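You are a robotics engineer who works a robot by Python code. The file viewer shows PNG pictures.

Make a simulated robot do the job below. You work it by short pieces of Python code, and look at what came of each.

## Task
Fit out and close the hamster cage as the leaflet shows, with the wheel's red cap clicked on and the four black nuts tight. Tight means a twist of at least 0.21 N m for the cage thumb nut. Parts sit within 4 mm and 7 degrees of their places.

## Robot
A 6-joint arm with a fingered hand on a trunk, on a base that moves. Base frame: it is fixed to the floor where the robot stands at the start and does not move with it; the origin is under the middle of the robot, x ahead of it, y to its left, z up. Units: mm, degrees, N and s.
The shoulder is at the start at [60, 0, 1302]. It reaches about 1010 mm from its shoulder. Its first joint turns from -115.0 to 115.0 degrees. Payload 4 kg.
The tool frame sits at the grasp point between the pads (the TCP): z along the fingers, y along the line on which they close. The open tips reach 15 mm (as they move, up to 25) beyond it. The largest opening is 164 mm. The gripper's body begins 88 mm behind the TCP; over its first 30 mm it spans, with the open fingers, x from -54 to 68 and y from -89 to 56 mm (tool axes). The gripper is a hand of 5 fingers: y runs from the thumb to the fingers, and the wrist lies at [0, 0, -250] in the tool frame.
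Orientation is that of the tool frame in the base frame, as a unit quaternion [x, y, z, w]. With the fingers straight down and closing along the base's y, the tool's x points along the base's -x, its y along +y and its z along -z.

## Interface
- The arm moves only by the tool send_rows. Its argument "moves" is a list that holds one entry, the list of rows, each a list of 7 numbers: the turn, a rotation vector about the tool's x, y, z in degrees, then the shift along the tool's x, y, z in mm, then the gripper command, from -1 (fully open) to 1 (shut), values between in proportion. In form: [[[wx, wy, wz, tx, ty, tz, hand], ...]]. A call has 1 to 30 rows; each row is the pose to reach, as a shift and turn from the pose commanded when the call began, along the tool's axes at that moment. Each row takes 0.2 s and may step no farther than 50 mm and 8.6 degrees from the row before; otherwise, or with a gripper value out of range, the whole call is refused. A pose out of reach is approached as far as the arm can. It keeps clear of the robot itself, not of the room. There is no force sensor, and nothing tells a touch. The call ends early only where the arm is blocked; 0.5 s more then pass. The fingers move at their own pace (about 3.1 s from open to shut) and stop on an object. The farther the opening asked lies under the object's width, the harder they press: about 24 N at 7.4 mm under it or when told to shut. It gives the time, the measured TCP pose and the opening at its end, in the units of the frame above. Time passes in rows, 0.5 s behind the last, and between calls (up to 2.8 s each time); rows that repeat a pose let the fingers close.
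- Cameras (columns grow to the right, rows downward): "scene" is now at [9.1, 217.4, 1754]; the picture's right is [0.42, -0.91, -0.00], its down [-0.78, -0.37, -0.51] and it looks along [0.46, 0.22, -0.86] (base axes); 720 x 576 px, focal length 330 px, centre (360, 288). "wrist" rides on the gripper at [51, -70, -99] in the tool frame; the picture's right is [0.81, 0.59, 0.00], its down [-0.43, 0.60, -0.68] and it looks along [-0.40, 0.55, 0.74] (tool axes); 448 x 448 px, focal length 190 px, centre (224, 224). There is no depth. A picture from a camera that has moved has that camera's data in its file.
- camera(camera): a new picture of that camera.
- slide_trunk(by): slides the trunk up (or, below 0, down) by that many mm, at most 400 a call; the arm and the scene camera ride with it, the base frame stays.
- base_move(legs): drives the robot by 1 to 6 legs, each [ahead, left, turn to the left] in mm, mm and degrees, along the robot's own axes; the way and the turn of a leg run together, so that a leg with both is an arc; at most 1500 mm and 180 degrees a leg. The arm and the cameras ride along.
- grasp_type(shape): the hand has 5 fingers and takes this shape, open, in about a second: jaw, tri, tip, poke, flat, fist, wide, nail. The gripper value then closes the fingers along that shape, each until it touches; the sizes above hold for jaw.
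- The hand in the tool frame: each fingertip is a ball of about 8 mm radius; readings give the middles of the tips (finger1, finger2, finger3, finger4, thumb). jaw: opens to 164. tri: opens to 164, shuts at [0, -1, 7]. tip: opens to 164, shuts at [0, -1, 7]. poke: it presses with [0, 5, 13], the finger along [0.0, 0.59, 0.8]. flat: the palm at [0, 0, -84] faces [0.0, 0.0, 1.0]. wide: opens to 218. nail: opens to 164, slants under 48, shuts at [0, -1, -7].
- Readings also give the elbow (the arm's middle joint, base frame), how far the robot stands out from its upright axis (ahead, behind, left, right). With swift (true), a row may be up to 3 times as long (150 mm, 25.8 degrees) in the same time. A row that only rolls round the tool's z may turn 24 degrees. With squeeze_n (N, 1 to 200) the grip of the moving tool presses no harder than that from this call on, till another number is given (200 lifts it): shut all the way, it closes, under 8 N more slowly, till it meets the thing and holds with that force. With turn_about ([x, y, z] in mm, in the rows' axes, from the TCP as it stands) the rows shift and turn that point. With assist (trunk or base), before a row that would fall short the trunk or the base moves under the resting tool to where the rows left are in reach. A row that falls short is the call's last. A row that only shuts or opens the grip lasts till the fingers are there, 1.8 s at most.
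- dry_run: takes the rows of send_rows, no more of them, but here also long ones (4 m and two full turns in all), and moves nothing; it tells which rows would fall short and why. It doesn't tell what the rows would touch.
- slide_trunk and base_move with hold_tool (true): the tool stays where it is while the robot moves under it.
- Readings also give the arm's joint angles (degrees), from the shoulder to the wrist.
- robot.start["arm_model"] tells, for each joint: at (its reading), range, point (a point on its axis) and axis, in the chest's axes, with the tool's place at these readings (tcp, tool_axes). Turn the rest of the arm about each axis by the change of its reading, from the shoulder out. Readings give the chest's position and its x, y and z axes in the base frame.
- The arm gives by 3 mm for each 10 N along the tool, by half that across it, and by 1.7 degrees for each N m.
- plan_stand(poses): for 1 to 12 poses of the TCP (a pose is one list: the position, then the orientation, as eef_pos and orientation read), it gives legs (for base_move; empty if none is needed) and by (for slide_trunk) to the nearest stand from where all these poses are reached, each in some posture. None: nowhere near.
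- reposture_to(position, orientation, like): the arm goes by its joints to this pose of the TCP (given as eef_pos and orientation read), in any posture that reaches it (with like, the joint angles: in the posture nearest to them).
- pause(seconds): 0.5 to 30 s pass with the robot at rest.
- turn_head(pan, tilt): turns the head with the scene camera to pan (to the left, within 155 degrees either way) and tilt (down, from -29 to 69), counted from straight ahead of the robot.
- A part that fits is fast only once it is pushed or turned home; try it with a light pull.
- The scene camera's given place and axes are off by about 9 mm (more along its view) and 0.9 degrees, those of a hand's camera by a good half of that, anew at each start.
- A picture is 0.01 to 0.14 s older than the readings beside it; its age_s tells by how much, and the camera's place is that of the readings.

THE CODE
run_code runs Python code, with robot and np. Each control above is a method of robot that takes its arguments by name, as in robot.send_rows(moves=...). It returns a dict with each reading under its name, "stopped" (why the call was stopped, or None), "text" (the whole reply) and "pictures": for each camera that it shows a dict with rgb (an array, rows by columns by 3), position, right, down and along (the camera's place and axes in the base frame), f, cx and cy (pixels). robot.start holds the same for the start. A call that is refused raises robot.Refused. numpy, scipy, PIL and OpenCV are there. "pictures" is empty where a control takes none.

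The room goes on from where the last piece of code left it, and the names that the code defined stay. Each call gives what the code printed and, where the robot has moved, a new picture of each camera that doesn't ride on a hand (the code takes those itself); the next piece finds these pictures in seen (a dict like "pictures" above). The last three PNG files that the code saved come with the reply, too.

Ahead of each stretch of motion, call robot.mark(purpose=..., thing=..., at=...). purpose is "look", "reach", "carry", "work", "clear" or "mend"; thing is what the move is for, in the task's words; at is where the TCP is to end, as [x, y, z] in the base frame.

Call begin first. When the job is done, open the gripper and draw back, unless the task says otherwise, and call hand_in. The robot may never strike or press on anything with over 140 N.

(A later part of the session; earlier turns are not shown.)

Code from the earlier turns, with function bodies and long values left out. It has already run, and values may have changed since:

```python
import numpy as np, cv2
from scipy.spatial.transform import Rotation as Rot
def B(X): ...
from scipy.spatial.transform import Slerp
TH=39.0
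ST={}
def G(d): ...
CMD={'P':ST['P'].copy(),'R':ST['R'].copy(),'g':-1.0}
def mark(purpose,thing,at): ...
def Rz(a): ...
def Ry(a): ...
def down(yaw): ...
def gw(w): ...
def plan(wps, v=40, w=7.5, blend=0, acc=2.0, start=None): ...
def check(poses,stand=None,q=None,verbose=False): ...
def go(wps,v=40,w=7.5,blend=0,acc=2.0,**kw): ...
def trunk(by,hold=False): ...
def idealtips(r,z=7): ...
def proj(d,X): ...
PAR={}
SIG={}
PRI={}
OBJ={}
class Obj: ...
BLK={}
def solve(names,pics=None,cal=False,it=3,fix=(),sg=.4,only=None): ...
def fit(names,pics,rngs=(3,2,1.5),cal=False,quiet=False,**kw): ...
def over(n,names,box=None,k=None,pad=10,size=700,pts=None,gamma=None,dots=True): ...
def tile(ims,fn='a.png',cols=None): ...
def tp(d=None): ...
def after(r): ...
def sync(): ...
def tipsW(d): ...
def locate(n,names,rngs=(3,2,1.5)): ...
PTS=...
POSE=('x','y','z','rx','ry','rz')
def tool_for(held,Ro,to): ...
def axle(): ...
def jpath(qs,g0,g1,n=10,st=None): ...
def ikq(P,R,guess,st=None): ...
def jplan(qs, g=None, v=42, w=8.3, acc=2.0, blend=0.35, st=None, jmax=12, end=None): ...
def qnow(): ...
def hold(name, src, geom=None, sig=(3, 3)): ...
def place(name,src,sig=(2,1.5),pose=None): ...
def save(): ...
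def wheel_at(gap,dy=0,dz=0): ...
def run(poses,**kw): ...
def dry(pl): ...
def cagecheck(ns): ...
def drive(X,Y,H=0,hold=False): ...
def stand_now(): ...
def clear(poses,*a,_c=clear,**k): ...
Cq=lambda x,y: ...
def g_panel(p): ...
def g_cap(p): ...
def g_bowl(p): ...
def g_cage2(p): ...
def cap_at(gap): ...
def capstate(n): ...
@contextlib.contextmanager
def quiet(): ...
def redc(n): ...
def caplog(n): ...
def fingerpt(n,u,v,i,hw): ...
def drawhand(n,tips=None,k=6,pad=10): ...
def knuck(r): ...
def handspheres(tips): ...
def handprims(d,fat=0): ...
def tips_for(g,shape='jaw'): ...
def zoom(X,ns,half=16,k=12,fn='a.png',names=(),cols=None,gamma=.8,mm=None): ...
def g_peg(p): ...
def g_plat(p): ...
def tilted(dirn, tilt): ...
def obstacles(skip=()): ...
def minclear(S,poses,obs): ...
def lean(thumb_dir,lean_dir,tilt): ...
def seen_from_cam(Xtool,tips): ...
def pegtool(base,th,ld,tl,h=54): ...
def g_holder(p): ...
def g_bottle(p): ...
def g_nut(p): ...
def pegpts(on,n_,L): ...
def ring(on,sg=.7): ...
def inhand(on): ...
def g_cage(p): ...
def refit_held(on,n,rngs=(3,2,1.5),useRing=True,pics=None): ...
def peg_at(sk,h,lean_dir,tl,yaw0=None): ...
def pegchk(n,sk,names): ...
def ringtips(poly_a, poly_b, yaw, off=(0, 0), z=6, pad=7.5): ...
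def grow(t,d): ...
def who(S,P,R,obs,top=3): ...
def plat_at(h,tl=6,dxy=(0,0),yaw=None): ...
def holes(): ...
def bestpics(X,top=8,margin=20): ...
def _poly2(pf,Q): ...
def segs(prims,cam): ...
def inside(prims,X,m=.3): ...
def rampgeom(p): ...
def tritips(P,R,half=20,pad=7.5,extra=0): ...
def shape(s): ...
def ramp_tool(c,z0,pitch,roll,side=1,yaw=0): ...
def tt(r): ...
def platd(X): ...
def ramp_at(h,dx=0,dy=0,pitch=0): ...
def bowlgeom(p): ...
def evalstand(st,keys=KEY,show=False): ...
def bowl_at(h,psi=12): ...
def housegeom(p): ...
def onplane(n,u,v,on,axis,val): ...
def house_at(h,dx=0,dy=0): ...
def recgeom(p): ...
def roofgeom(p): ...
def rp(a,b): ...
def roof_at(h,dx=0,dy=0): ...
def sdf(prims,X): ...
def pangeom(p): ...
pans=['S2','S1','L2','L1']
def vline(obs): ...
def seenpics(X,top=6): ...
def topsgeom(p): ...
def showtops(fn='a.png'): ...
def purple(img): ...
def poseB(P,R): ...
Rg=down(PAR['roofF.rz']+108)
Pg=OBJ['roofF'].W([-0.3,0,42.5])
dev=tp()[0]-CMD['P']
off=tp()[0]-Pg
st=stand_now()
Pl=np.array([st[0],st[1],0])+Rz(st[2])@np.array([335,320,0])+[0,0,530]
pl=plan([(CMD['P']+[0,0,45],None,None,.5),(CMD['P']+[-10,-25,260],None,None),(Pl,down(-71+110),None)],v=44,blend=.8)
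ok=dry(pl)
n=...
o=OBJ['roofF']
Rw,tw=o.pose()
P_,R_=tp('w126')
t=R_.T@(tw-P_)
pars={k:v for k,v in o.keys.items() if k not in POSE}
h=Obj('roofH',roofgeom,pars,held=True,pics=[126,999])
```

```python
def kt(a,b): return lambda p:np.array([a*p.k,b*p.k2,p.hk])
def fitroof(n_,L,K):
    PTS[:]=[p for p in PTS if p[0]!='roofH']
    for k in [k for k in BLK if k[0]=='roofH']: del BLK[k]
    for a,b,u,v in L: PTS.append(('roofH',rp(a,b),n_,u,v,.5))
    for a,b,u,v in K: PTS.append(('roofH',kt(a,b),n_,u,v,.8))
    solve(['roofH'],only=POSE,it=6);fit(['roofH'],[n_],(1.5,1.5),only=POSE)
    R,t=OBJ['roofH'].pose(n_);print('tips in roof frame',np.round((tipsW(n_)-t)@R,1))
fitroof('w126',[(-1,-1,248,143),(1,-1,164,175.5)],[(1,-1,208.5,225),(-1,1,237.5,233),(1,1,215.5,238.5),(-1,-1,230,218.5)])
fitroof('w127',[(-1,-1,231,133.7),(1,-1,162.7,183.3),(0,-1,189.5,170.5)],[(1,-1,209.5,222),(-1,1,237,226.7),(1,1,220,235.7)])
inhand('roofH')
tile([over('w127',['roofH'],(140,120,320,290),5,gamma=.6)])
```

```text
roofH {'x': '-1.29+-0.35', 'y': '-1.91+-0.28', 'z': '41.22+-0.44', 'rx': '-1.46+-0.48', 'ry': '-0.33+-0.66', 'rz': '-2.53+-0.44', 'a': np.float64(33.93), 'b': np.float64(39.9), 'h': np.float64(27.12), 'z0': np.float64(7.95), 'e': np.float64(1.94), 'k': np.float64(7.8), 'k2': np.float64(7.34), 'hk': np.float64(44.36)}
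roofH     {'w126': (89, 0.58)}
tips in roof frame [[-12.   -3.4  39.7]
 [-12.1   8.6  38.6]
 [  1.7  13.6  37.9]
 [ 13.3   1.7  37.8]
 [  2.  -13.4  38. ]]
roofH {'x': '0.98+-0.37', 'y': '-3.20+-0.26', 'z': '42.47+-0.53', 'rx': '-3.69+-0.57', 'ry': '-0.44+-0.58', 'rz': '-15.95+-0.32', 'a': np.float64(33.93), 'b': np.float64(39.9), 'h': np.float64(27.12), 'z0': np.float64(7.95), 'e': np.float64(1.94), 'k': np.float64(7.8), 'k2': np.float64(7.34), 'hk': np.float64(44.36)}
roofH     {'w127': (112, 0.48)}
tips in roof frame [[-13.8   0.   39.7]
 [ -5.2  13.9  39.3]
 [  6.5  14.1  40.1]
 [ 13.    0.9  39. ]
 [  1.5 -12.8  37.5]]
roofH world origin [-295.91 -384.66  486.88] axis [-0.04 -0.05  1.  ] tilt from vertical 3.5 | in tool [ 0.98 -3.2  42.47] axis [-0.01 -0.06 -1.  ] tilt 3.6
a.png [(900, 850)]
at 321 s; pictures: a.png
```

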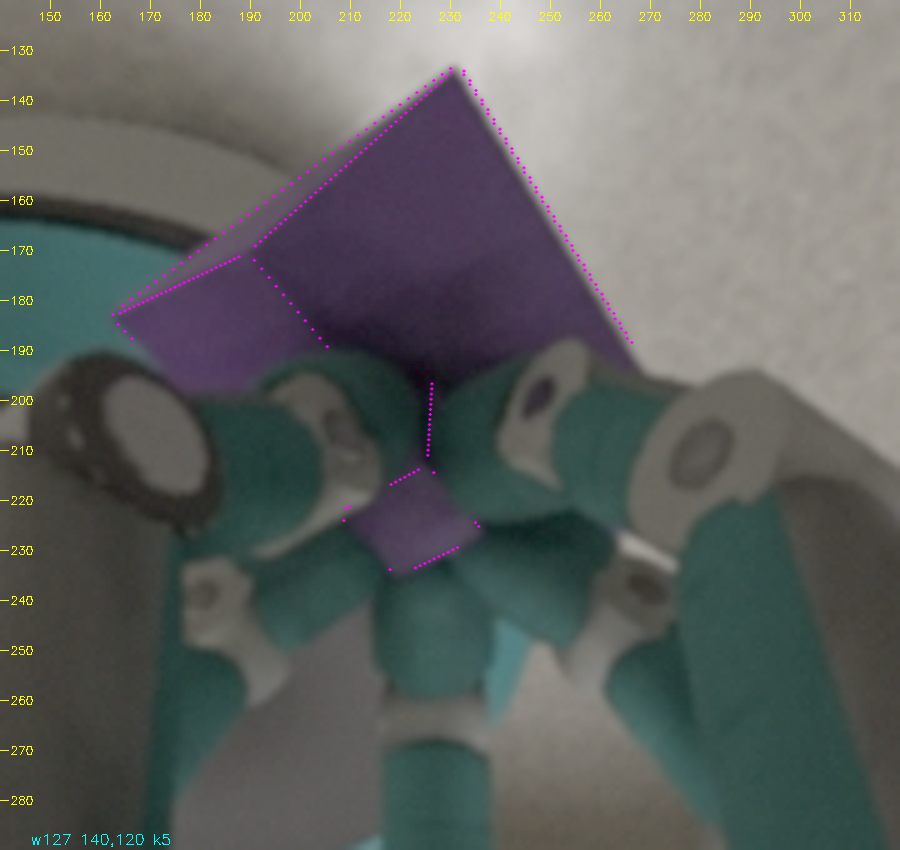

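```python
trunk(400);n=trunk(127);print(ST['tips'].ravel(),purple(G('w%d'%n)['rgb']))
pu=purple(G('w%d'%n)['rgb'])
if pu and abs(pu[0][1][1]-171)<4:
    x,y,h=ST['xyh'];hd=TH+0;d=Rz(-hd)@(B([265,-330,0])-[x,y,0])
    r=robot.base_move(legs=[[0.,0.,float(hd-h)],[float(d[0]),float(d[1]),0.]]);n=after(r);sync()
    print(r['stopped'],stand_now(),ST['tips'].ravel(),purple(G('w%d'%n)['rgb']))
    locate(n,['cage','houseP']);locate('s%d'%n,['cage','table'])
    tile([over('w%d'%n,['roofH','cage','houseP'],(0,0,448,330),3,gamma=.7)])
```

```text
pic 128 t 325.8 stopped None P [-291.97 -382.34  927.68] err [ 0.31  0.87 -2.32] rot err [-0.09  0.15  0.2 ] w 27.5 q [-49.   14.    0.  124.2   0.3  41.6 119.6] chest [ 123.42 -587.11 1120.9 ]
pic 129 t 327.9 stopped None P [-292.21 -384.18 1055.51] err [ 0.07 -0.97 -1.49] rot err [-0.14  0.12  0.17] w 26.5 q [-49.1  13.9   0.  124.2   0.3  41.7 119.7] chest [ 122.08 -589.24 1248.2 ]
[ 13.7  -5.1   3.9   6.2   9.    1.6  -7.2   9.1   1.6 -13.4  -5.4   3.3  -0.1 -18.1   4.5] [(3084, [215.0, 172.0]), (319, [223.0, 224.0])]
pic 130 t 335.0 stopped None P [ 595.8     6.25 1056.13] err [888.08 389.46  -0.87] rot err [   0.13    0.26 -109.31] w 26.5 q [-49.   13.8   0.  124.3   0.3  41.7 119.6] chest [ 263.48 -314.37 1248.6 ]
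None (np.float64(263.4773133851643), np.float64(-314.37034741103673), np.float64(0.6000000000000014), np.float64(1248.6)) [ 15.   -4.5   4.8   6.2   9.    1.6  -7.2   9.1   1.6 -14.2  -3.5   4.2   0.4 -17.9   3.6] [(3289, [215.0, 173.0]), (5, [227.0, 200.0]), (301, [223.0, 225.0])]
w130 dp [-0.49 -0.49  0.1   0.01  0.06 -0.04] sd [0.23 0.15 0.26] {'cage': (209, 0.21), 'houseP': (92, 0.17)} tool [ 595.3     5.76 1056.23]
s130 dp [ 0.26  0.01 -0.08 -0.03 -0.    0.01] sd [0.6  0.55 0.64] {'cage': (142, 0.18), 'table': (84, 0.12)} tool [ 595.3     5.76 1056.23]
a.png [(1344, 990)]
at 335 s; pictures: scene, a.png
```

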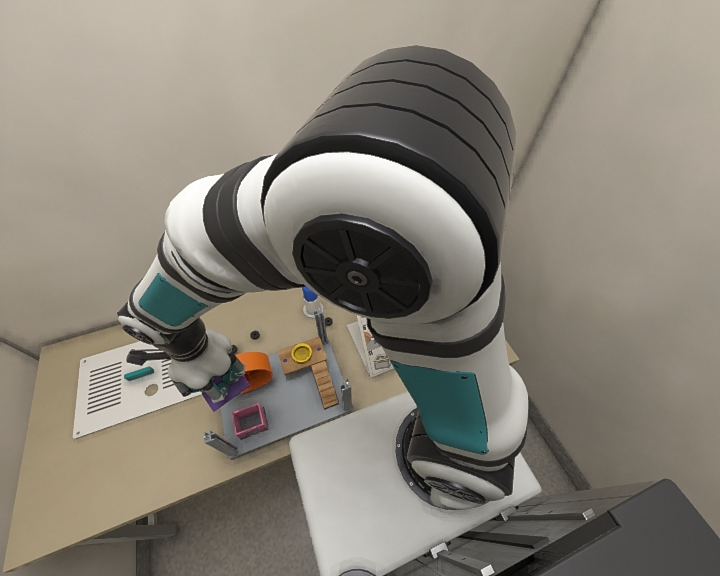

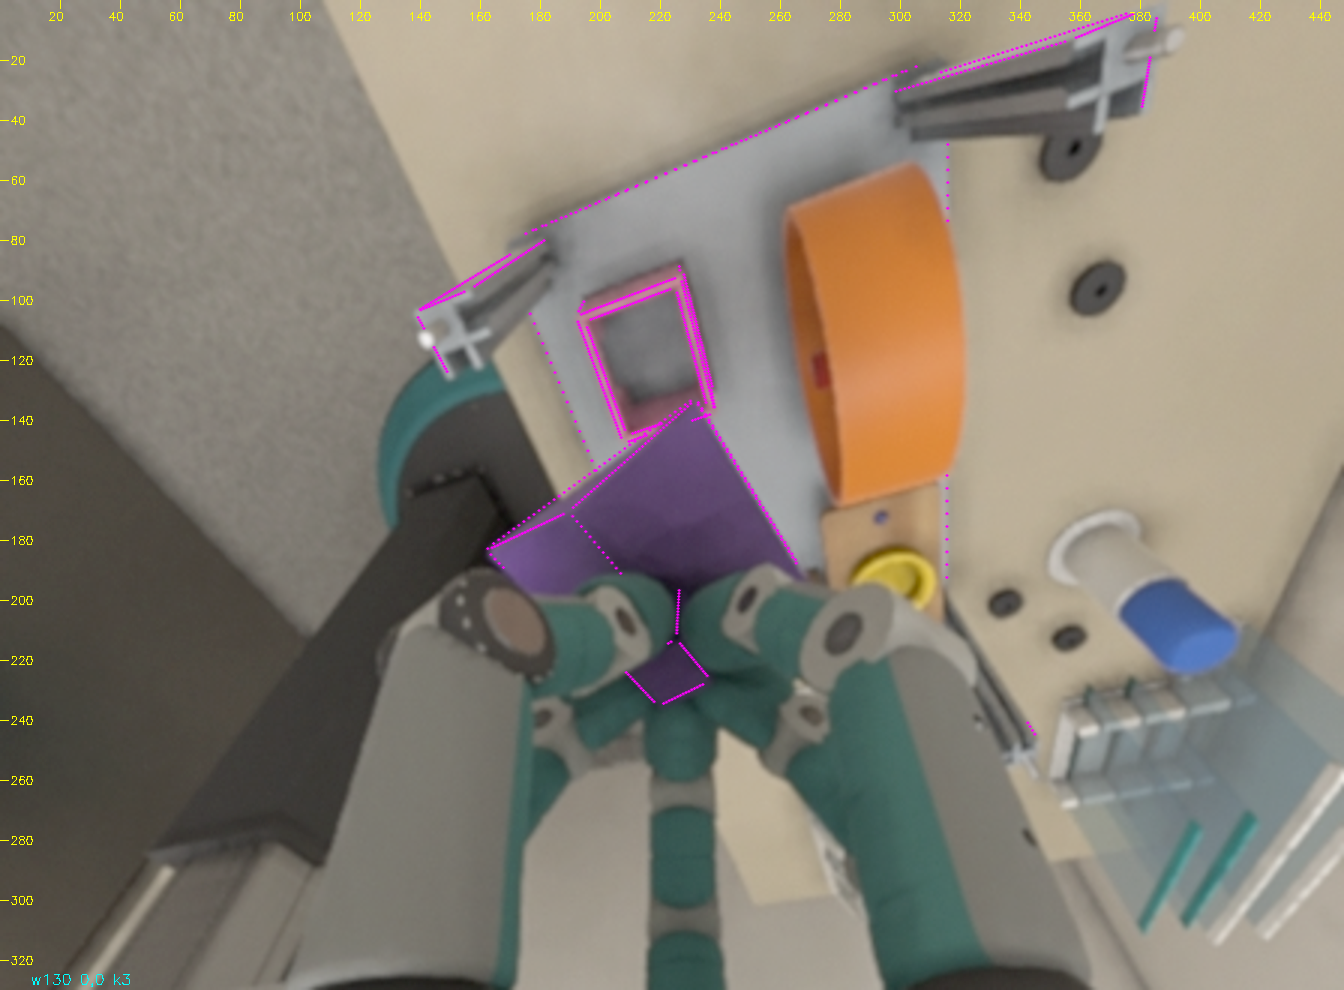

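```python
for k in ('x','y','z'): SIG['houseP.'+k]=2
for k in ('rx','ry'): PAR['houseP.'+k]=PRI['houseP.'+k]=0;SIG['houseP.'+k]=.2
PAR['houseP.z']=PRI['houseP.z']=754.4;SIG['houseP.z']=.4
fit(['houseP'],['w130','s130'],(2,1.5),only=POSE)
PTS[:]=[p for p in PTS if p[0]!='roofH']
fit(['roofH'],['w130','s130'],(1.5,1.5),only=POSE);inhand('roofH')
Rhp,thp=OBJ['houseP'].pose();ht=np.array([*(OBJ['houseP'].W([0,0,55])[:2]),754.4+55.3]);hyaw=np.degrees(np.arctan2(Rhp[1,0],Rhp[0,0]))+90;print(ht,hyaw)
def roof_at(h,dx=0,dy=0): return tool_for('roofH',Rz(hyaw+180),ht+[dx,dy,h-7.9])
Ph,Rh=roof_at(20);print(np.degrees(np.arctan2(Rh[1,1],Rh[0,1])))
print(who(handspheres(idealtips(32)),*roof_at(0),obstacles(skip=('table',)),4))
pl=plan([(Ph+[2,-4,100],Rh,None),(Ph+[1,-1,30],Rh,None,.8),(Ph,Rh,None,.45)],v=40,blend=.6)
m=clear(pl,held='roofH',tips=ST['tips'],skip=('table',));ok=dry(pl)
if ok and m>7:
    mark('carry','purple roof',roof_at(0)[0])
    n=run(pl);print(ST['tips'].ravel())
    locate(n,['cage','houseP'])
    fit(['roofH'],['w%d'%n],(2,1.5),only=POSE);inhand('roofH');print(OBJ['roofH'].W([0,0,7.9])-ht,tp()[0]-CMD['P'])
    tile([over('w%d'%n,['roofH','houseP'],(140,100,310,270),6,gamma=.7),over('s%d'%n,['roofH','houseP'],(210,380,290,460),12,gamma=.8)])
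```

```text
houseP {'x': '585.44+-0.23', 'y': '19.45+-0.23', 'z': '754.45+-0.37', 'rx': '0.02+-0.19', 'ry': '0.04+-0.20', 'rz': '0.08+-0.30', 'a': np.float64(34.8), 'b': np.float64(28.8), 'h': np.float64(55.37), 't': np.float64(3.73)}
houseP     {'w130': (90, 0.27), 's130': (65, 0.18)}
roofH {'x': '0.38+-0.28', 'y': '-2.43+-0.24', 'z': '42.51+-0.56', 'rx': '-3.72+-0.64', 'ry': '-0.50+-0.64', 'rz': '-15.99+-0.31', 'a': np.float64(33.93), 'b': np.float64(39.9), 'h': np.float64(27.12), 'z0': np.float64(7.95), 'e': np.float64(1.94), 'k': np.float64(7.8), 'k2': np.float64(7.34), 'hk': np.float64(44.36)}
roofH     {'w130': (113, 0.36), 's130': (42, 0.31)}
roofH world origin [ 594.77    8.36 1013.73] axis [-0.03  0.05  1.  ] tilt from vertical 3.4 | in tool [ 0.38 -2.43 42.51] axis [-0.01 -0.06 -1.  ] tilt 3.6
[585.35  19.28 809.7 ] 0.6579703727771005
-87.61357285449229
[(('wheelP', 10), 12.8), (('wheelP', 0), 13.8), (('houseP', 1), 17.4), (('houseP', 2), 17.9)]
clear: cage/held 12.8@8, wheelP/k1 19.8@7.5, houseP/held 20.4@8, wheelP/f1 20.8@7.5
dry: ['every row is in reach']
pic 131 t 337.8 stopped None P [585.23  12.72 865.28] err [-0.43 -1.49  1.2 ] rot err [-0.08 -0.17  0.21] w 26.7 q [-49.1  40.4   0.  123.2  11.8  14.4 125.8] chest [ 263.62 -314.36 1248.6 ]
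[ 12.6  -3.9   3.8   6.2   9.    1.6  -6.3   8.5   2.  -12.5  -3.    2.8   0.2 -16.9   3.5]
w131 dp [-1.51  0.03 -1.12  0.11 -0.01 -0.05] sd [0.11 0.04 0.08] {'cage': (185, 0.18), 'houseP': (49, 0.16)} tool [583.71  12.75 864.16]
roofH {'x': '0.30+-0.22', 'y': '-3.22+-0.30', 'z': '43.51+-0.72', 'rx': '-1.68+-0.62', 'ry': '-0.72+-0.54', 'rz': '-15.74+-0.35', 'a': np.float64(33.93), 'b': np.float64(39.9), 'h': np.float64(27.12), 'z0': np.float64(7.95), 'e': np.float64(1.94), 'k': np.float64(7.8), 'k2': np.float64(7.34), 'hk': np.float64(44.36)}
roofH     {'w131': (104, 0.17)}
roofH world origin [583.39  18.69 820.93] axis [ 0.01 -0.03  1.  ] tilt from vertical 2.0 | in tool [ 0.3  -3.22 43.51] axis [ 0.   -0.03 -1.  ] tilt 1.7
[-1.86 -0.85 19.13] [-1.95 -1.46  0.08]
a.png [(1020, 1020), (960, 960)]
at 338 s; pictures: scene, a.png
```

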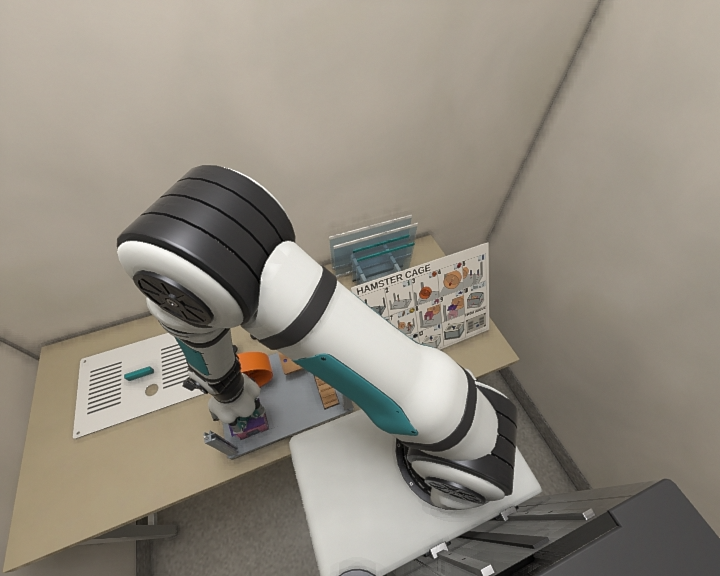

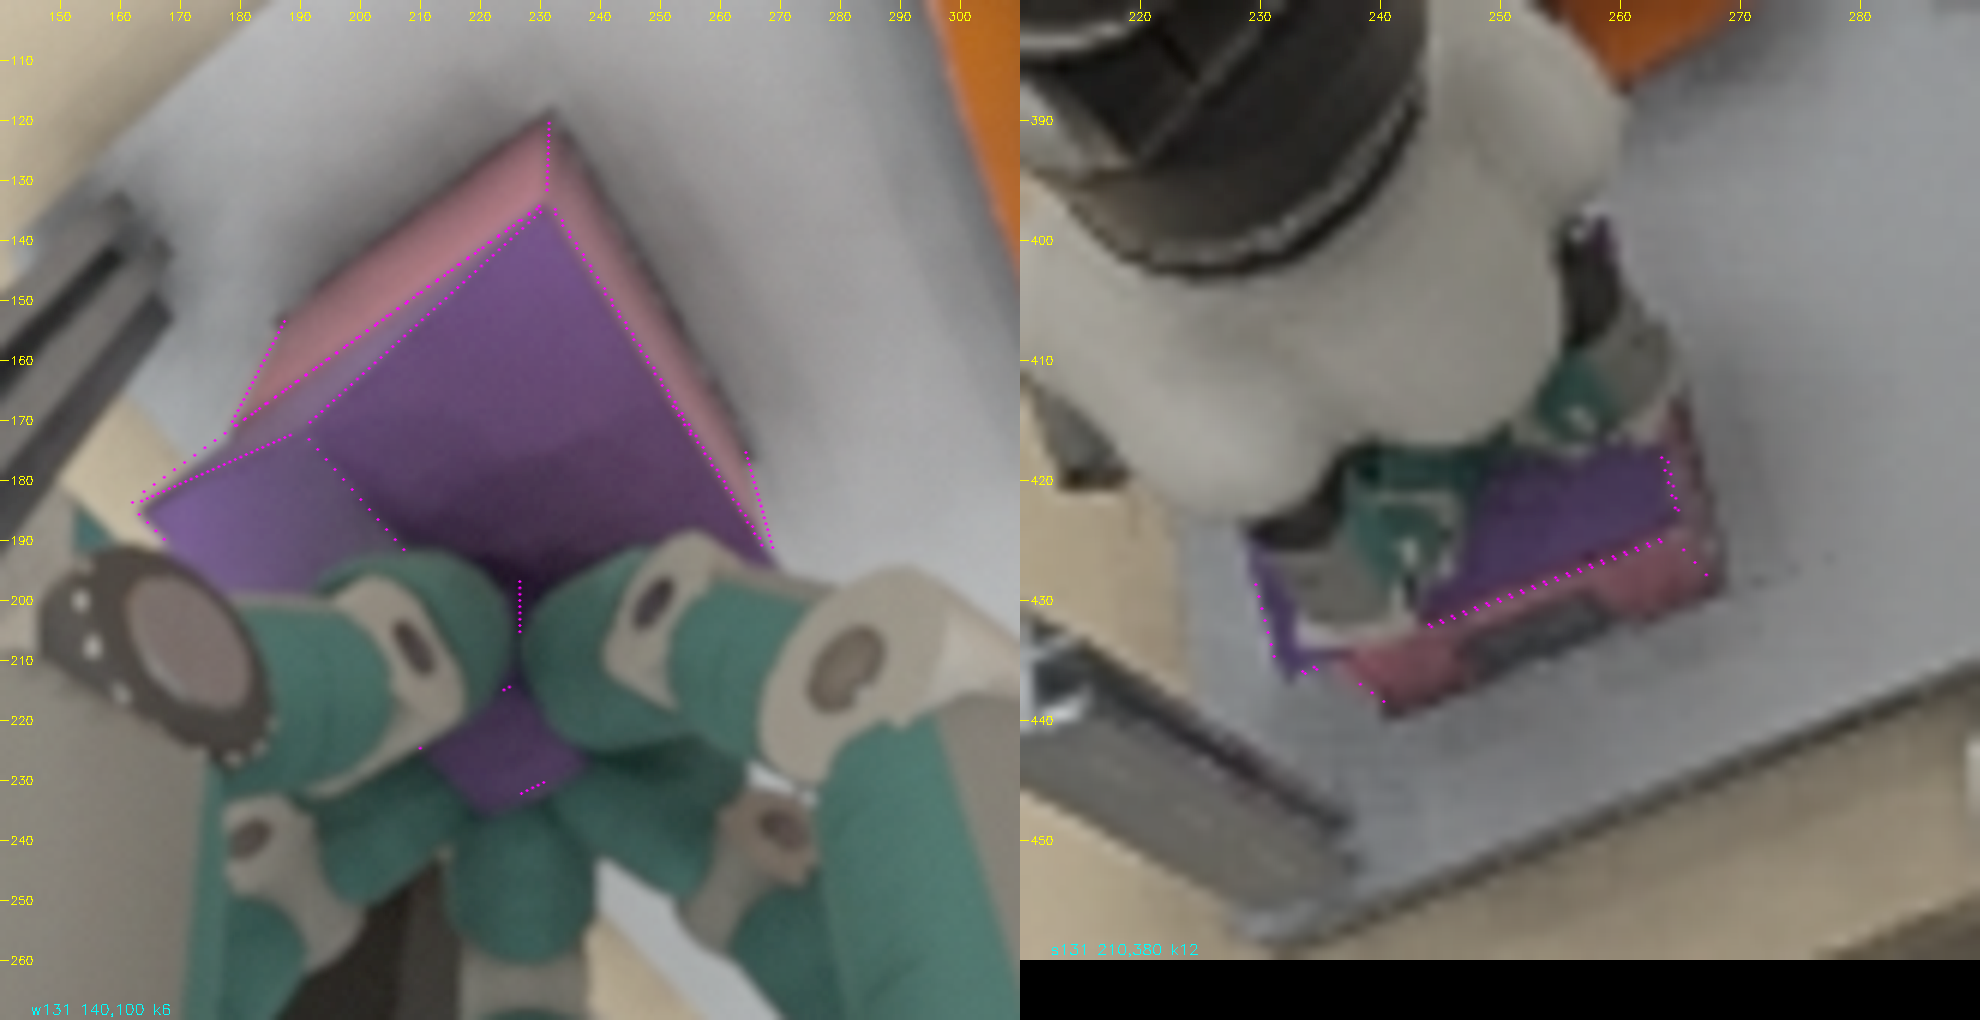

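```python
locate('s131',['cage']);fit(['roofH'],['w131','s131'],(1.5,1.5),only=POSE,quiet=True);inhand('roofH')
P,R=roof_at(10);dev=tp()[0]-CMD['P']
n=go([(P-dev*.8,R,None)],v=6)
locate(n,['cage','houseP']);locate('s%d'%n,['cage']);fit(['roofH'],['w%d'%n,'s%d'%n],(1.5,1.5),only=POSE,quiet=True);inhand('roofH');off=OBJ['roofH'].W([0,0,7.9])-ht;print(off,tp()[0]-CMD['P'])
ims=[over('w%d'%n,['roofH','houseP'],(150,110,300,260),6,gamma=.7)]
if np.abs(off[:2]).max()<1.6:
    n=go([(CMD['P']+[-off[0]*.6,-off[1]*.6,-off[2]-2.5],R,None)],v=5)
    locate(n,['cage','houseP']);fit(['roofH'],['w%d'%n],(1.5,1.5),only=POSE,quiet=True);inhand('roofH');off=OBJ['roofH'].W([0,0,7.9])-ht;print(off,tp()[0]-CMD['P'],ST['tips'].ravel())
    if abs(off[2])<2.5:
        mark('clear','purple roof',CMD['P']+[0,0,150])
        P1=CMD['P']+[0,0,2];n=run([(P1,R,gw(w_)) for w_ in (24,35,45,50,50)]);print(np.hypot(*ST['tips'][:,:2].T))
    ims.append(over('w%d'%n,['roofH','houseP'],(150,110,300,260),6,gamma=.7))
tile(ims)
```

```text
s131 dp [ 0.33 -0.07 -0.09  0.   -0.01 -0.01] sd [0.63 0.64 0.77] {'cage': (83, 0.1)} tool [583.71  12.75 864.16]
roofH world origin [583.59  18.31 821.77] axis [ 0.01 -0.02  1.  ] tilt from vertical 1.3 | in tool [ 0.47 -2.89 42.65] axis [ 0.01 -0.05 -1.  ] tilt 2.7
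pic 132 t 338.8 stopped None P [585.57  14.69 855.46] err [-0.8  -0.88  1.26] rot err [-0.02  0.03  0.23] w 26.7 q [-50.   42.    0.  122.2   6.8  13.6 131.4] chest [ 263.6  -314.21 1248.6 ]
w132 dp [-0.95 -0.39 -0.71  0.01  0.01 -0.04] sd [0.16 0.07 0.08] {'cage': (227, 0.24), 'houseP': (11, 0.25)} tool [584.62  14.3  854.74]
s132 dp [ 0.31 -0.16 -0.12 -0.   -0.01 -0.01] sd [0.63 0.63 0.77] {'cage': (77, 0.13)} tool [584.62  14.3  854.74]
roofH world origin [585.1   18.65 812.52] axis [0.01 0.01 1.  ] tilt from vertical 0.9 | in tool [ 0.44 -2.38 42.39] axis [ 0.02 -0.06 -1.  ] tilt 3.5
[-0.17 -0.52 10.72] [-1.75 -1.27  0.54]
pic 133 t 340.0 stopped None P [586.01  14.42 844.77] err [-0.47 -1.47  3.78] rot err [ 0.01 -0.14  0.24] w 26.8 q [-49.9  43.8   0.  121.5   7.5  12.4 130.6] chest [ 262.3  -314.71 1248.6 ]
w133 dp [-0.88 -0.37 -0.54  0.01  0.02  0.01] sd [0.18 0.1  0.1 ] {'cage': (206, 0.25), 'houseP': (8, 0.68)} tool [585.13  14.04 844.23]
roofH world origin [585.81  18.65 804.41] axis [0.01 0.02 1.  ] tilt from vertical 1.6 | in tool [ 0.56 -2.72 39.99] axis [ 0.02 -0.07 -1.  ] tilt 4.2
[ 0.57 -0.44  2.61] [-1.34 -1.84  3.24] [ 12.6  -3.9   3.8   6.2   9.    1.6  -5.8   9.4   1.2 -12.5  -3.5   3.    0.2 -16.9   3.5]
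a.png [(900, 900), (900, 900)]
at 340 s; pictures: scene, a.png
```

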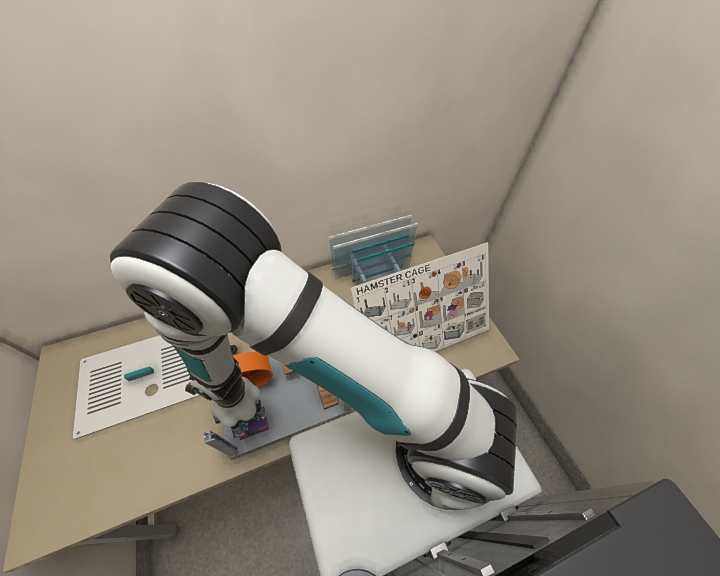

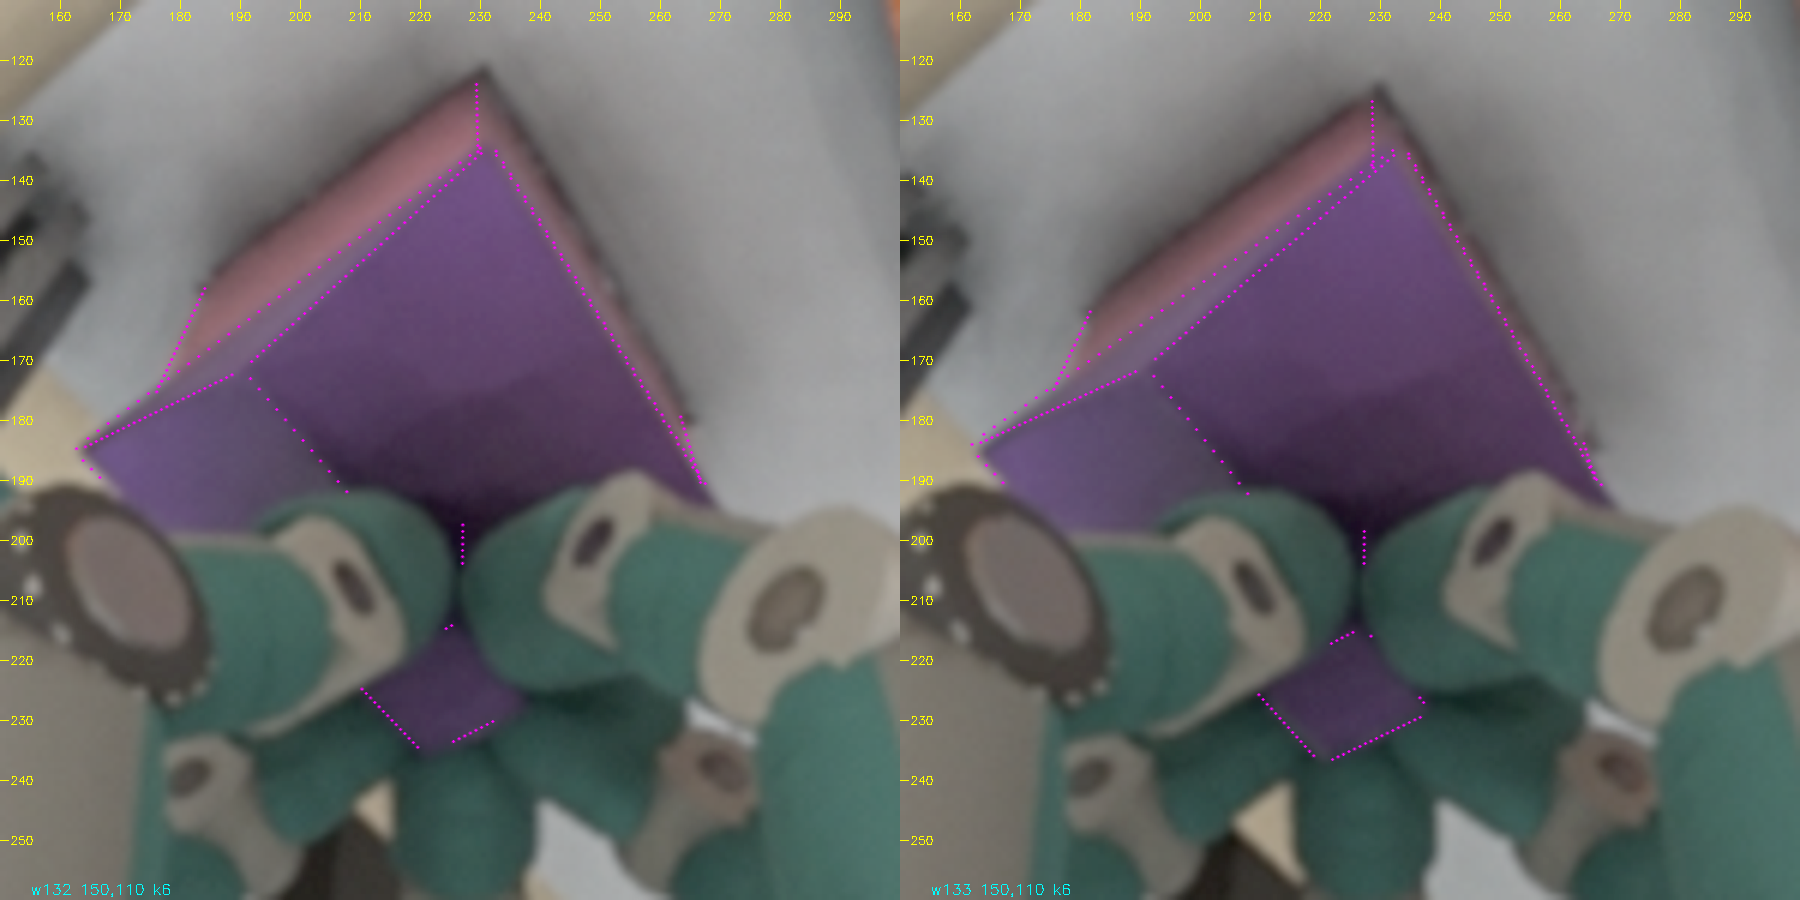

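```python
mark('clear','purple roof',CMD['P']+[40,-50,170])
P1=CMD['P']+[0,0,2];R1=CMD['R'];n=run([(P1,R1,gw(w_)) for w_ in (24,35,45,50,50)]);rad=np.hypot(*ST['tips'][:,:2].T);print(rad)
if rad.min()>28:
    OBJ['roofH'].pics=[126,133]
    place('roofP','roofH',pose=(Rz(hyaw+180),ht+[0,0,-7.9]));OBJ['roofH'].pics=[126,133]
    for k in [k for k in BLK if k[0]=='roofP']: del BLK[k]
    pl=plan([(P1+[0,0,25],R1,gw(50),.6),(P1+[8,-10,90],R1,gw(46)),(P1+[45,-50,170],down(-70),gw(40))],v=44,blend=.6)
    m=clear(pl,skip=('table','roofP'));ok=dry(pl)
    if ok and m>5:
        n=run(pl)
        locate(n,['cage']);locate('s%d'%n,['cage']);fit(['roofP'],['w%d'%n,'s%d'%n],(2,1.5),only=POSE)
        print(OBJ['roofP'].W([0,0,7.9])-ht,OBJ['roofP'].pose()[0])
        zoom(OBJ['roofP'].W([0,0,0]),['w%d'%n,'s%d'%n],half=50,k=8,mm=80,names=['roofP','houseP'])
save()
```

```text
pic 134 t 342.6 stopped None P [586.32  14.02 843.55] err [-0.15 -1.86  0.57] rot err [-0.05 -0.03  0.15] w 50.9 q [-49.8  43.9   0.  121.6   7.5  12.3 130.5] chest [ 262.43 -313.91 1249.6 ]
[32.45 33.14 33.67 32.26 33.5 ]
clear: wheelP/k1 10.0@0.5, wheelP/f1 11.0@0.5, cage/palm 19.2@0, houseP/f3 23.6@0, houseP/f2 23.8@0, cage/k4 23.9@0, cage/f4 24.9@0
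dry: ['every row is in reach']
pic 135 t 344.5 stopped None P [ 628.82  -34.94 1013.48] err [-2.65 -0.83  0.49] rot err [ 0.09 -0.27 -0.11] w 41.7 q [-41.9  18.4   0.  126.2  -0.1  35.2 112.7] chest [ 262.35 -314.49 1249.6 ]
w135 dp [-0.14 -1.19 -0.36  0.05 -0.02  0.  ] sd [0.24 0.14 0.27] {'cage': (223, 0.21)} tool [ 628.69  -36.14 1013.12]
s135 dp [ 0.31  0.06 -0.15  0.02 -0.   -0.02] sd [0.63 0.63 0.74] {'cage': (156, 0.17)} tool [ 628.69  -36.14 1013.12]
roofP {'x': '586.17+-0.14', 'y': '19.39+-0.12', 'z': '802.39+-0.32', 'rx': '0.45+-0.31', 'ry': '-0.35+-0.30', 'rz': '0.95+-0.19', 'a': np.float64(33.93), 'b': np.float64(39.9), 'h': np.float64(27.12), 'z0': np.float64(7.95), 'e': np.float64(1.94), 'k': np.float64(7.8), 'k2': np.float64(7.34), 'hk': np.float64(44.36)}
roofP     {'w135': (146, 0.15), 's135': (68, 0.27)}
[0.78 0.05 0.59] [[-1.    0.03 -0.01]
 [-0.03 -1.   -0.01]
 [-0.01 -0.01  1.  ]]
a.png [(791, 791), (756, 744)]
at 344 s; pictures: scene, a.png
```

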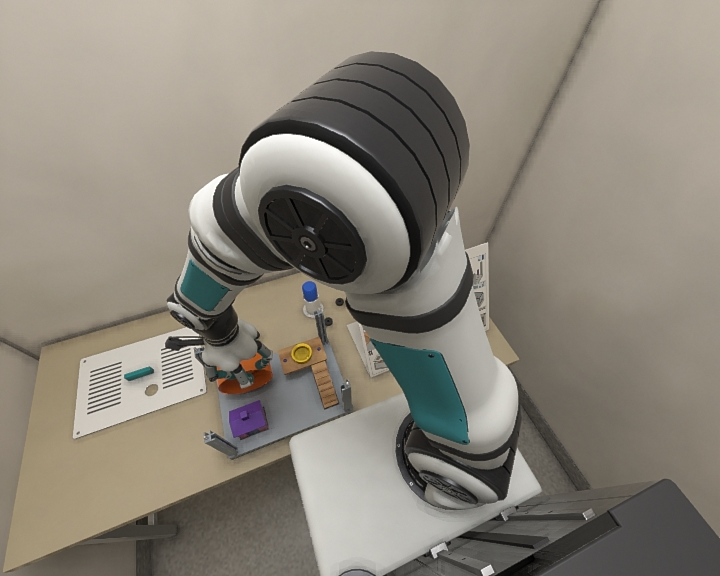

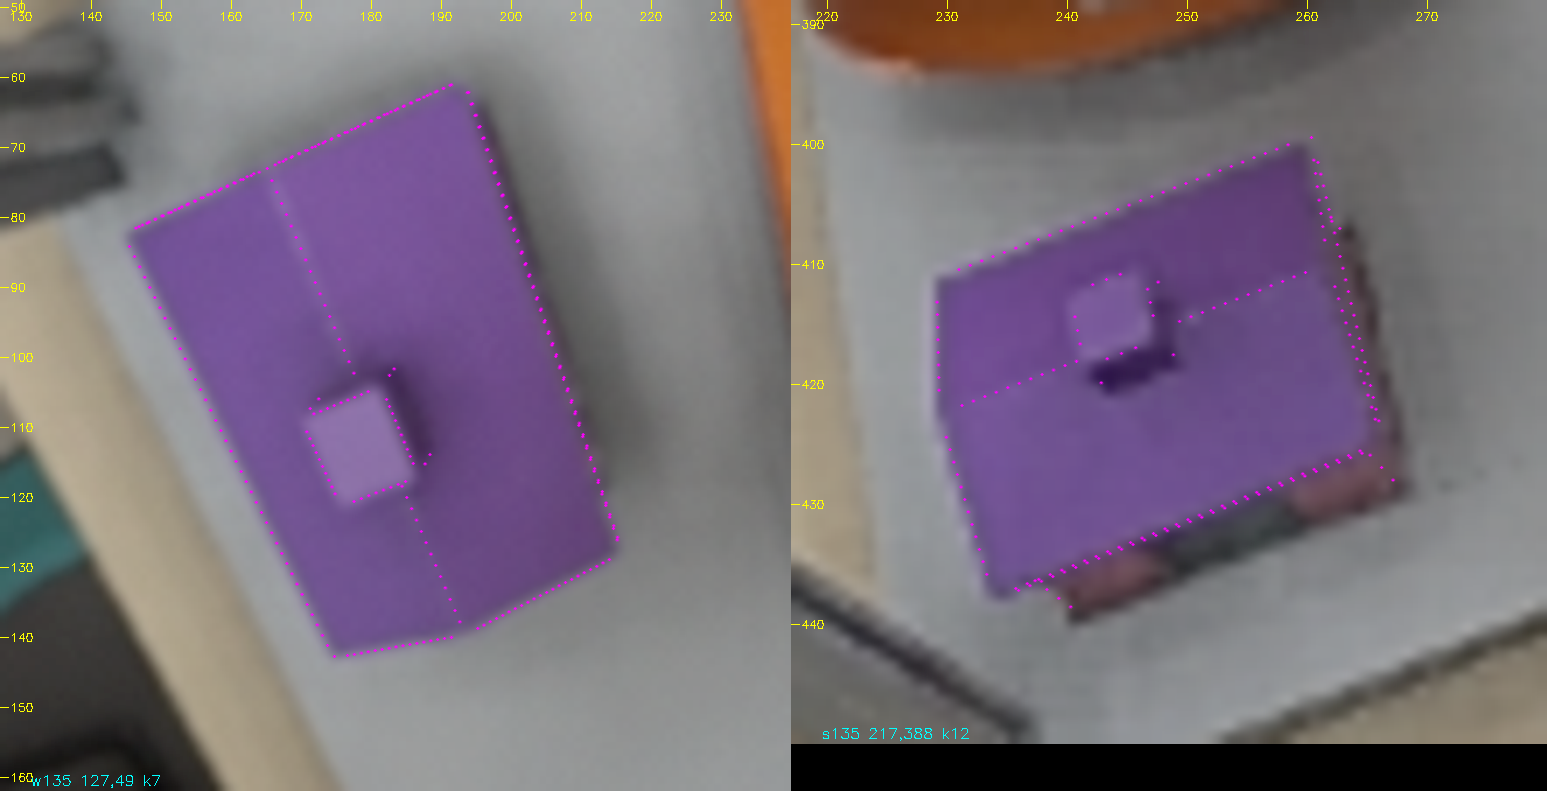

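```python
for k in ('wheelP','platP','rampP','bowlP'):
    R0_,t0_=OBJ[k].pose();sv={a:PAR[OBJ[k].keys[a]] for a in POSE}
    fit([k],['w135','w130','s135','s131'],(2,1.5),only=POSE,quiet=True)
    R1_,t1_=OBJ[k].pose();print(k,np.round(t1_-t0_,1),np.round(np.degrees(Rot.from_matrix(R1_@R0_.T).as_rotvec()),1),t1_)
tile([over('w135',['wheelP','capP','platP','rampP','bowlP'],(140,20,400,300),4,gamma=.8)])
def pan_tool(name,tilt,e=8,yoff=5,side=0):
    # thumb in front; tips' centre 7 beyond the TCP lies e+4 under the top edge; panel at tool y=yoff
    Rp,tp_=OBJ[name].pose();R=Rp@Ry(-tilt)@down(0);c=tp_+Rp@np.array([0,side,-e]);return c-R[:,2]*4.5-R[:,1]*yoff,R
for name,skip in (('S2',()),('S1',('S2',)),('L2',('S2','S1')),('L1',('S2','S1','L2'))):
    obs=obstacles(skip=('table',name)+skip);own=[o for o in obstacles() if o[0]==name]
    for tilt in ((0,8,14) if name!='L1' else (18,24,30)):
        for e in (8,12):
            P,R=pan_tool(name,tilt,e,5)
            print(name,tilt,e,who(handspheres(idealtips(25)),P,R,obs,2),'own',who(handspheres(idealtips(25)),P,R,own,2))
```

```text
wheelP [-0.7 -0.3  1.4] [-0.  -0.3 -0.2] [716.5    0.9  843.97]
platP [ 0.6  0.8 -0.2] [0.1 1.5 0.2] [ 701.32 -154.56  810.28]
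rampP [-1.4 -0.3 -2.7] [-0.6  0.   0.3] [ 605.55 -190.45  752.12]
bowlP [ 0.4 -0.2  0.1] [ 0.3  0.7 -0. ] [ 701.15 -154.89  811.08]
a.png [(1040, 1120)]
S2 0 8 [(('S1', 2), 1.1), (('S1', 1), 1.5)] own [(('S2', 0), 2.8), (('S2', 3), 2.8)]
S2 0 12 [(('S1', 2), -1.7), (('S1', 1), -1.4)] own [(('S2', 0), 2.8), (('S2', 3), 2.8)]
S2 8 8 [(('S1', 2), 4.7), (('S1', 1), 5.0)] own [(('S2', 0), 2.5), (('S2', 3), 2.5)]
S2 8 12 [(('S1', 2), 2.9), (('S1', 1), 3.2)] own [(('S2', 0), 2.5), (('S2', 3), 2.5)]
S2 14 8 [(('S1', 2), 6.9), (('S1', 1), 7.1)] own [(('S2', 0), 2.1), (('S2', 3), 2.1)]
S2 14 12 [(('S1', 2), 5.5), (('S1', 1), 5.8)] own [(('S2', 0), 2.1), (('S2', 3), 2.1)]
S1 0 8 [(('L2', 1), 0.2), (('L2', 2), 0.4)] own [(('S1', 0), 2.8), (('S1', 3), 2.8)]
S1 0 12 [(('L2', 1), -2.5), (('L2', 2), -2.5)] own [(('S1', 3), 2.8), (('S1', 0), 2.8)]
S1 8 8 [(('L2', 1), 3.8), (('L2', 2), 3.9)] own [(('S1', 3), 2.5), (('S1', 0), 2.5)]
S1 8 12 [(('L2', 1), 1.9), (('L2', 2), 2.1)] own [(('S1', 3), 2.5), (('S1', 0), 2.5)]
S1 14 8 [(('L2', 1), 5.8), (('L2', 2), 5.9)] own [(('S1', 0), 2.1), (('S1', 3), 2.1)]
S1 14 12 [(('L2', 1), 4.5), (('L2', 2), 4.6)] own [(('S1', 0), 2.1), (('S1', 3), 2.1)]
L2 0 8 [(('L1', 2), 5.1), (('L1', 1), 5.4)] own [(('L2', 0), 2.8), (('L2', 3), 2.8)]
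L2 0 12 [(('L1', 2), 3.4), (('L1', 1), 3.6)] own [(('L2', 0), 2.8), (('L2', 3), 2.8)]
L2 8 8 [(('L1', 2), 9.6), (('L1', 1), 9.8)] own [(('L2', 0), 2.5), (('L2', 3), 2.5)]
L2 8 12 [(('L1', 2), 7.4), (('L1', 1), 7.6)] own [(('L2', 0), 2.5), (('L2', 3), 2.5)]
L2 14 8 [(('L1', 2), 12.3), (('L1', 1), 12.5)] own [(('L2', 3), 2.1), (('L2', 0), 2.1)]
L2 14 12 [(('L1', 2), 10.7), (('L1', 1), 11.0)] own [(('L2', 3), 2.1), (('L2', 0), 2.1)]
L1 18 8 [(('wall', 11), 0.9), (('wall', 12), 1.4)] own [(('L1', 3), 1.7), (('L1', 0), 1.7)]
L1 18 12 [(('wall', 11), 1.0), (('wall', 12), 1.5)] own [(('L1', 3), 1.7), (('L1', 0), 1.7)]
L1 24 8 [(('wall', 11), 6.8), (('wall', 12), 7.3)] own [(('L1', 0), 1.1), (('L1', 3), 1.1)]
L1 24 12 [(('wall', 11), 6.8), (('wall', 12), 7.4)] own [(('L1', 0), 1.1), (('L1', 3), 1.1)]
L1 30 8 [(('wall', 1), 11.0), (('wall', 2), 11.4)] own [(('L1', 0), 0.3), (('L1', 3), 0.3)]
L1 30 12 [(('wall', 1), 11.1), (('wall', 2), 11.5)] own [(('L1', 0), 0.3), (('L1', 3), 0.3)]
at 344 s; pictures: a.png
```

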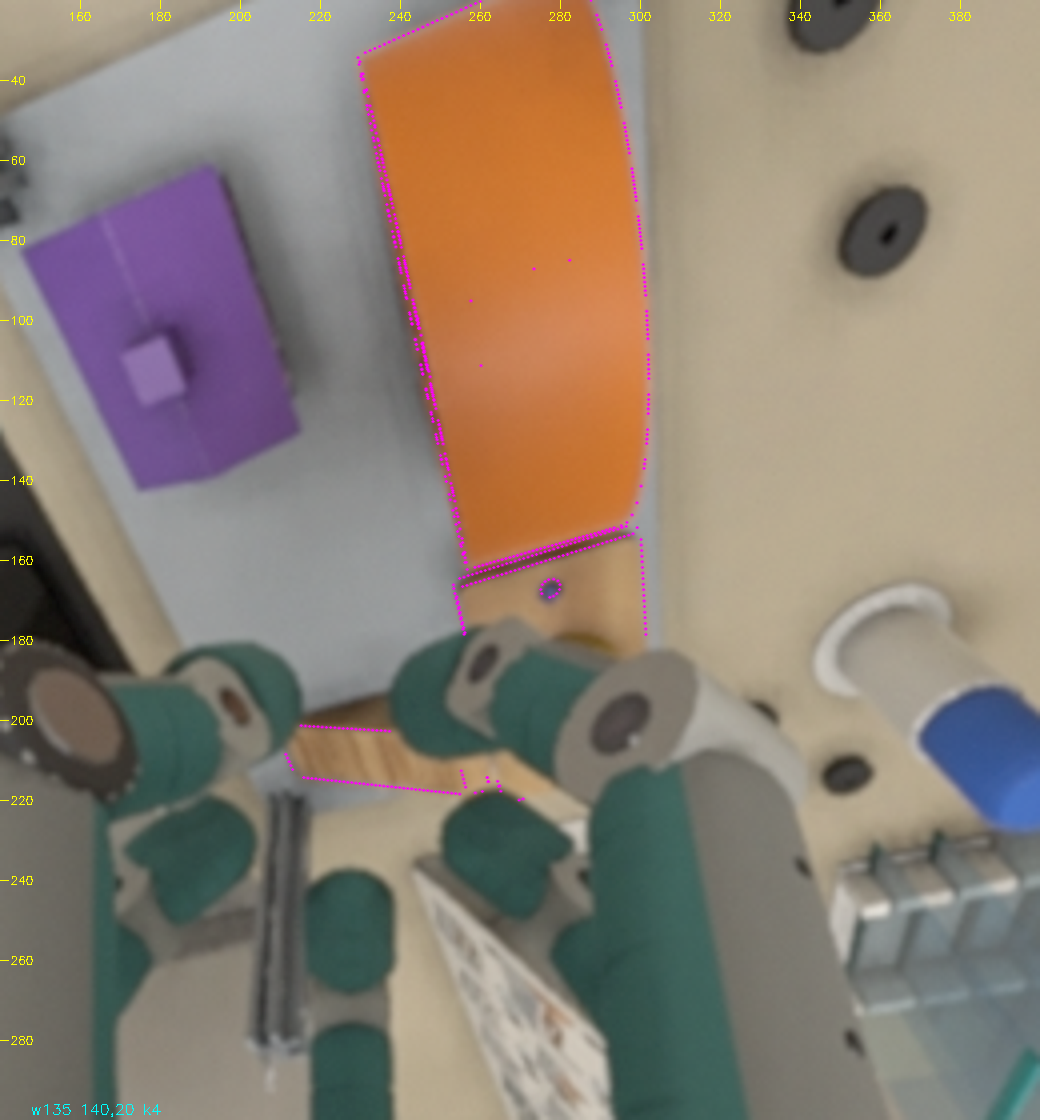

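```python
for a,v in zip(POSE,(607,-190.1,754.6,0,0,-.4)): PAR[OBJ['rampP'].keys[a]]=v
print(POSE)
Pg,Rg=pan_tool('S2',10,10,5.5)
sync();R0=CMD['R'];Rm=Slerp([0,1],Rot.from_matrix([R0,Rg]))
pl=plan([(np.array([800,-230,1060]),Rm(.55).as_matrix(),gw(38)),(Pg+[0,40,120],Rg,gw(36)),(Pg+[0,0,70],Rg,gw(36),.8),(Pg+[0,0,34],Rg,gw(36),.6)],v=44,blend=.8)
m=clear(pl,skip=('table',));ok=dry(pl);check(pl)
if ok and m>8:
    mark('reach','short wall panel',Pg)
    n=run(pl)
    fit(pans,['s117','s112','s97','s72','s73','w97','w30','w98','s131','w%d'%n],(2.5,2,1.5),pp=['w%d'%n],quiet=True)
    for k in pans: OBJ[k].show()
    print(tp()[0]-CMD['P'])
    tile([over('w%d'%n,pans,(0,0,448,340),3,gamma=.8)])
```

```text
('x', 'y', 'z', 'rx', 'ry', 'rz')
clear: S2/f1 14.9@16, S2/f4 14.9@16, S2/f2 21.5@16, S2/f3 21.5@16, S1/f3 22.6@16, S1/f2 22.8@16
dry: ['every row is in reach']
17 rows; max err 0.0 qmin [-40.23  16.92  95.51  -4.18  30.08 -25.11] qmax [ 19.26  45.16 126.35   7.15  38.43 109.74] max step 11.478562956791896 end [ 19.26  45.16  95.51   7.15  30.08 -25.11]
pic 136 t 348.9 stopped None P [ 901.85 -492.05  938.47] err [2.54 0.93 0.83] rot err [-0.21  0.59  0.16] w 36.1 q [ 18.7  44.8   0.   95.6   6.2  30.6 -24. ] chest [ 264.09 -316.15 1249.5 ]
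S2 {'x': np.float64(902.58), 'y': np.float64(-491.67), 'z': np.float64(913.65), 'rx': np.float64(0.31), 'ry': np.float64(-0.71), 'rz': np.float64(1.04), 't': np.float64(3.93), 'hs': np.float64(10.19), 'h': np.float64(163.65), 'w': np.float64(198.92)}
S1 {'x': np.float64(941.32), 'y': np.float64(-490.69), 'z': np.float64(912.77), 'rx': np.float64(-0.07), 'ry': np.float64(-0.47), 'rz': np.float64(0.75), 't': np.float64(3.93), 'hs': np.float64(10.19), 'h': np.float64(163.65), 'w': np.float64(198.92)}
L2 {'x': np.float64(978.91), 'y': np.float64(-489.81), 'z': np.float64(912.98), 'rx': np.float64(-0.05), 'ry': np.float64(0.86), 'rz': np.float64(0.71), 't': np.float64(3.93), 'hs': np.float64(10.19), 'h': np.float64(163.65), 'w': np.float64(297.0)}
L1 {'x': np.float64(1023.07), 'y': np.float64(-490.43), 'z': np.float64(912.58), 'rx': np.float64(-0.35), 'ry': np.float64(-0.02), 'rz': np.float64(0.28), 't': np.float64(3.93), 'hs': np.float64(10.19), 'h': np.float64(163.65), 'w': np.float64(297.0)}
[ 1.94  0.88 -0.55]
a.png [(1344, 1020)]
at 349 s; pictures: scene, a.png
```

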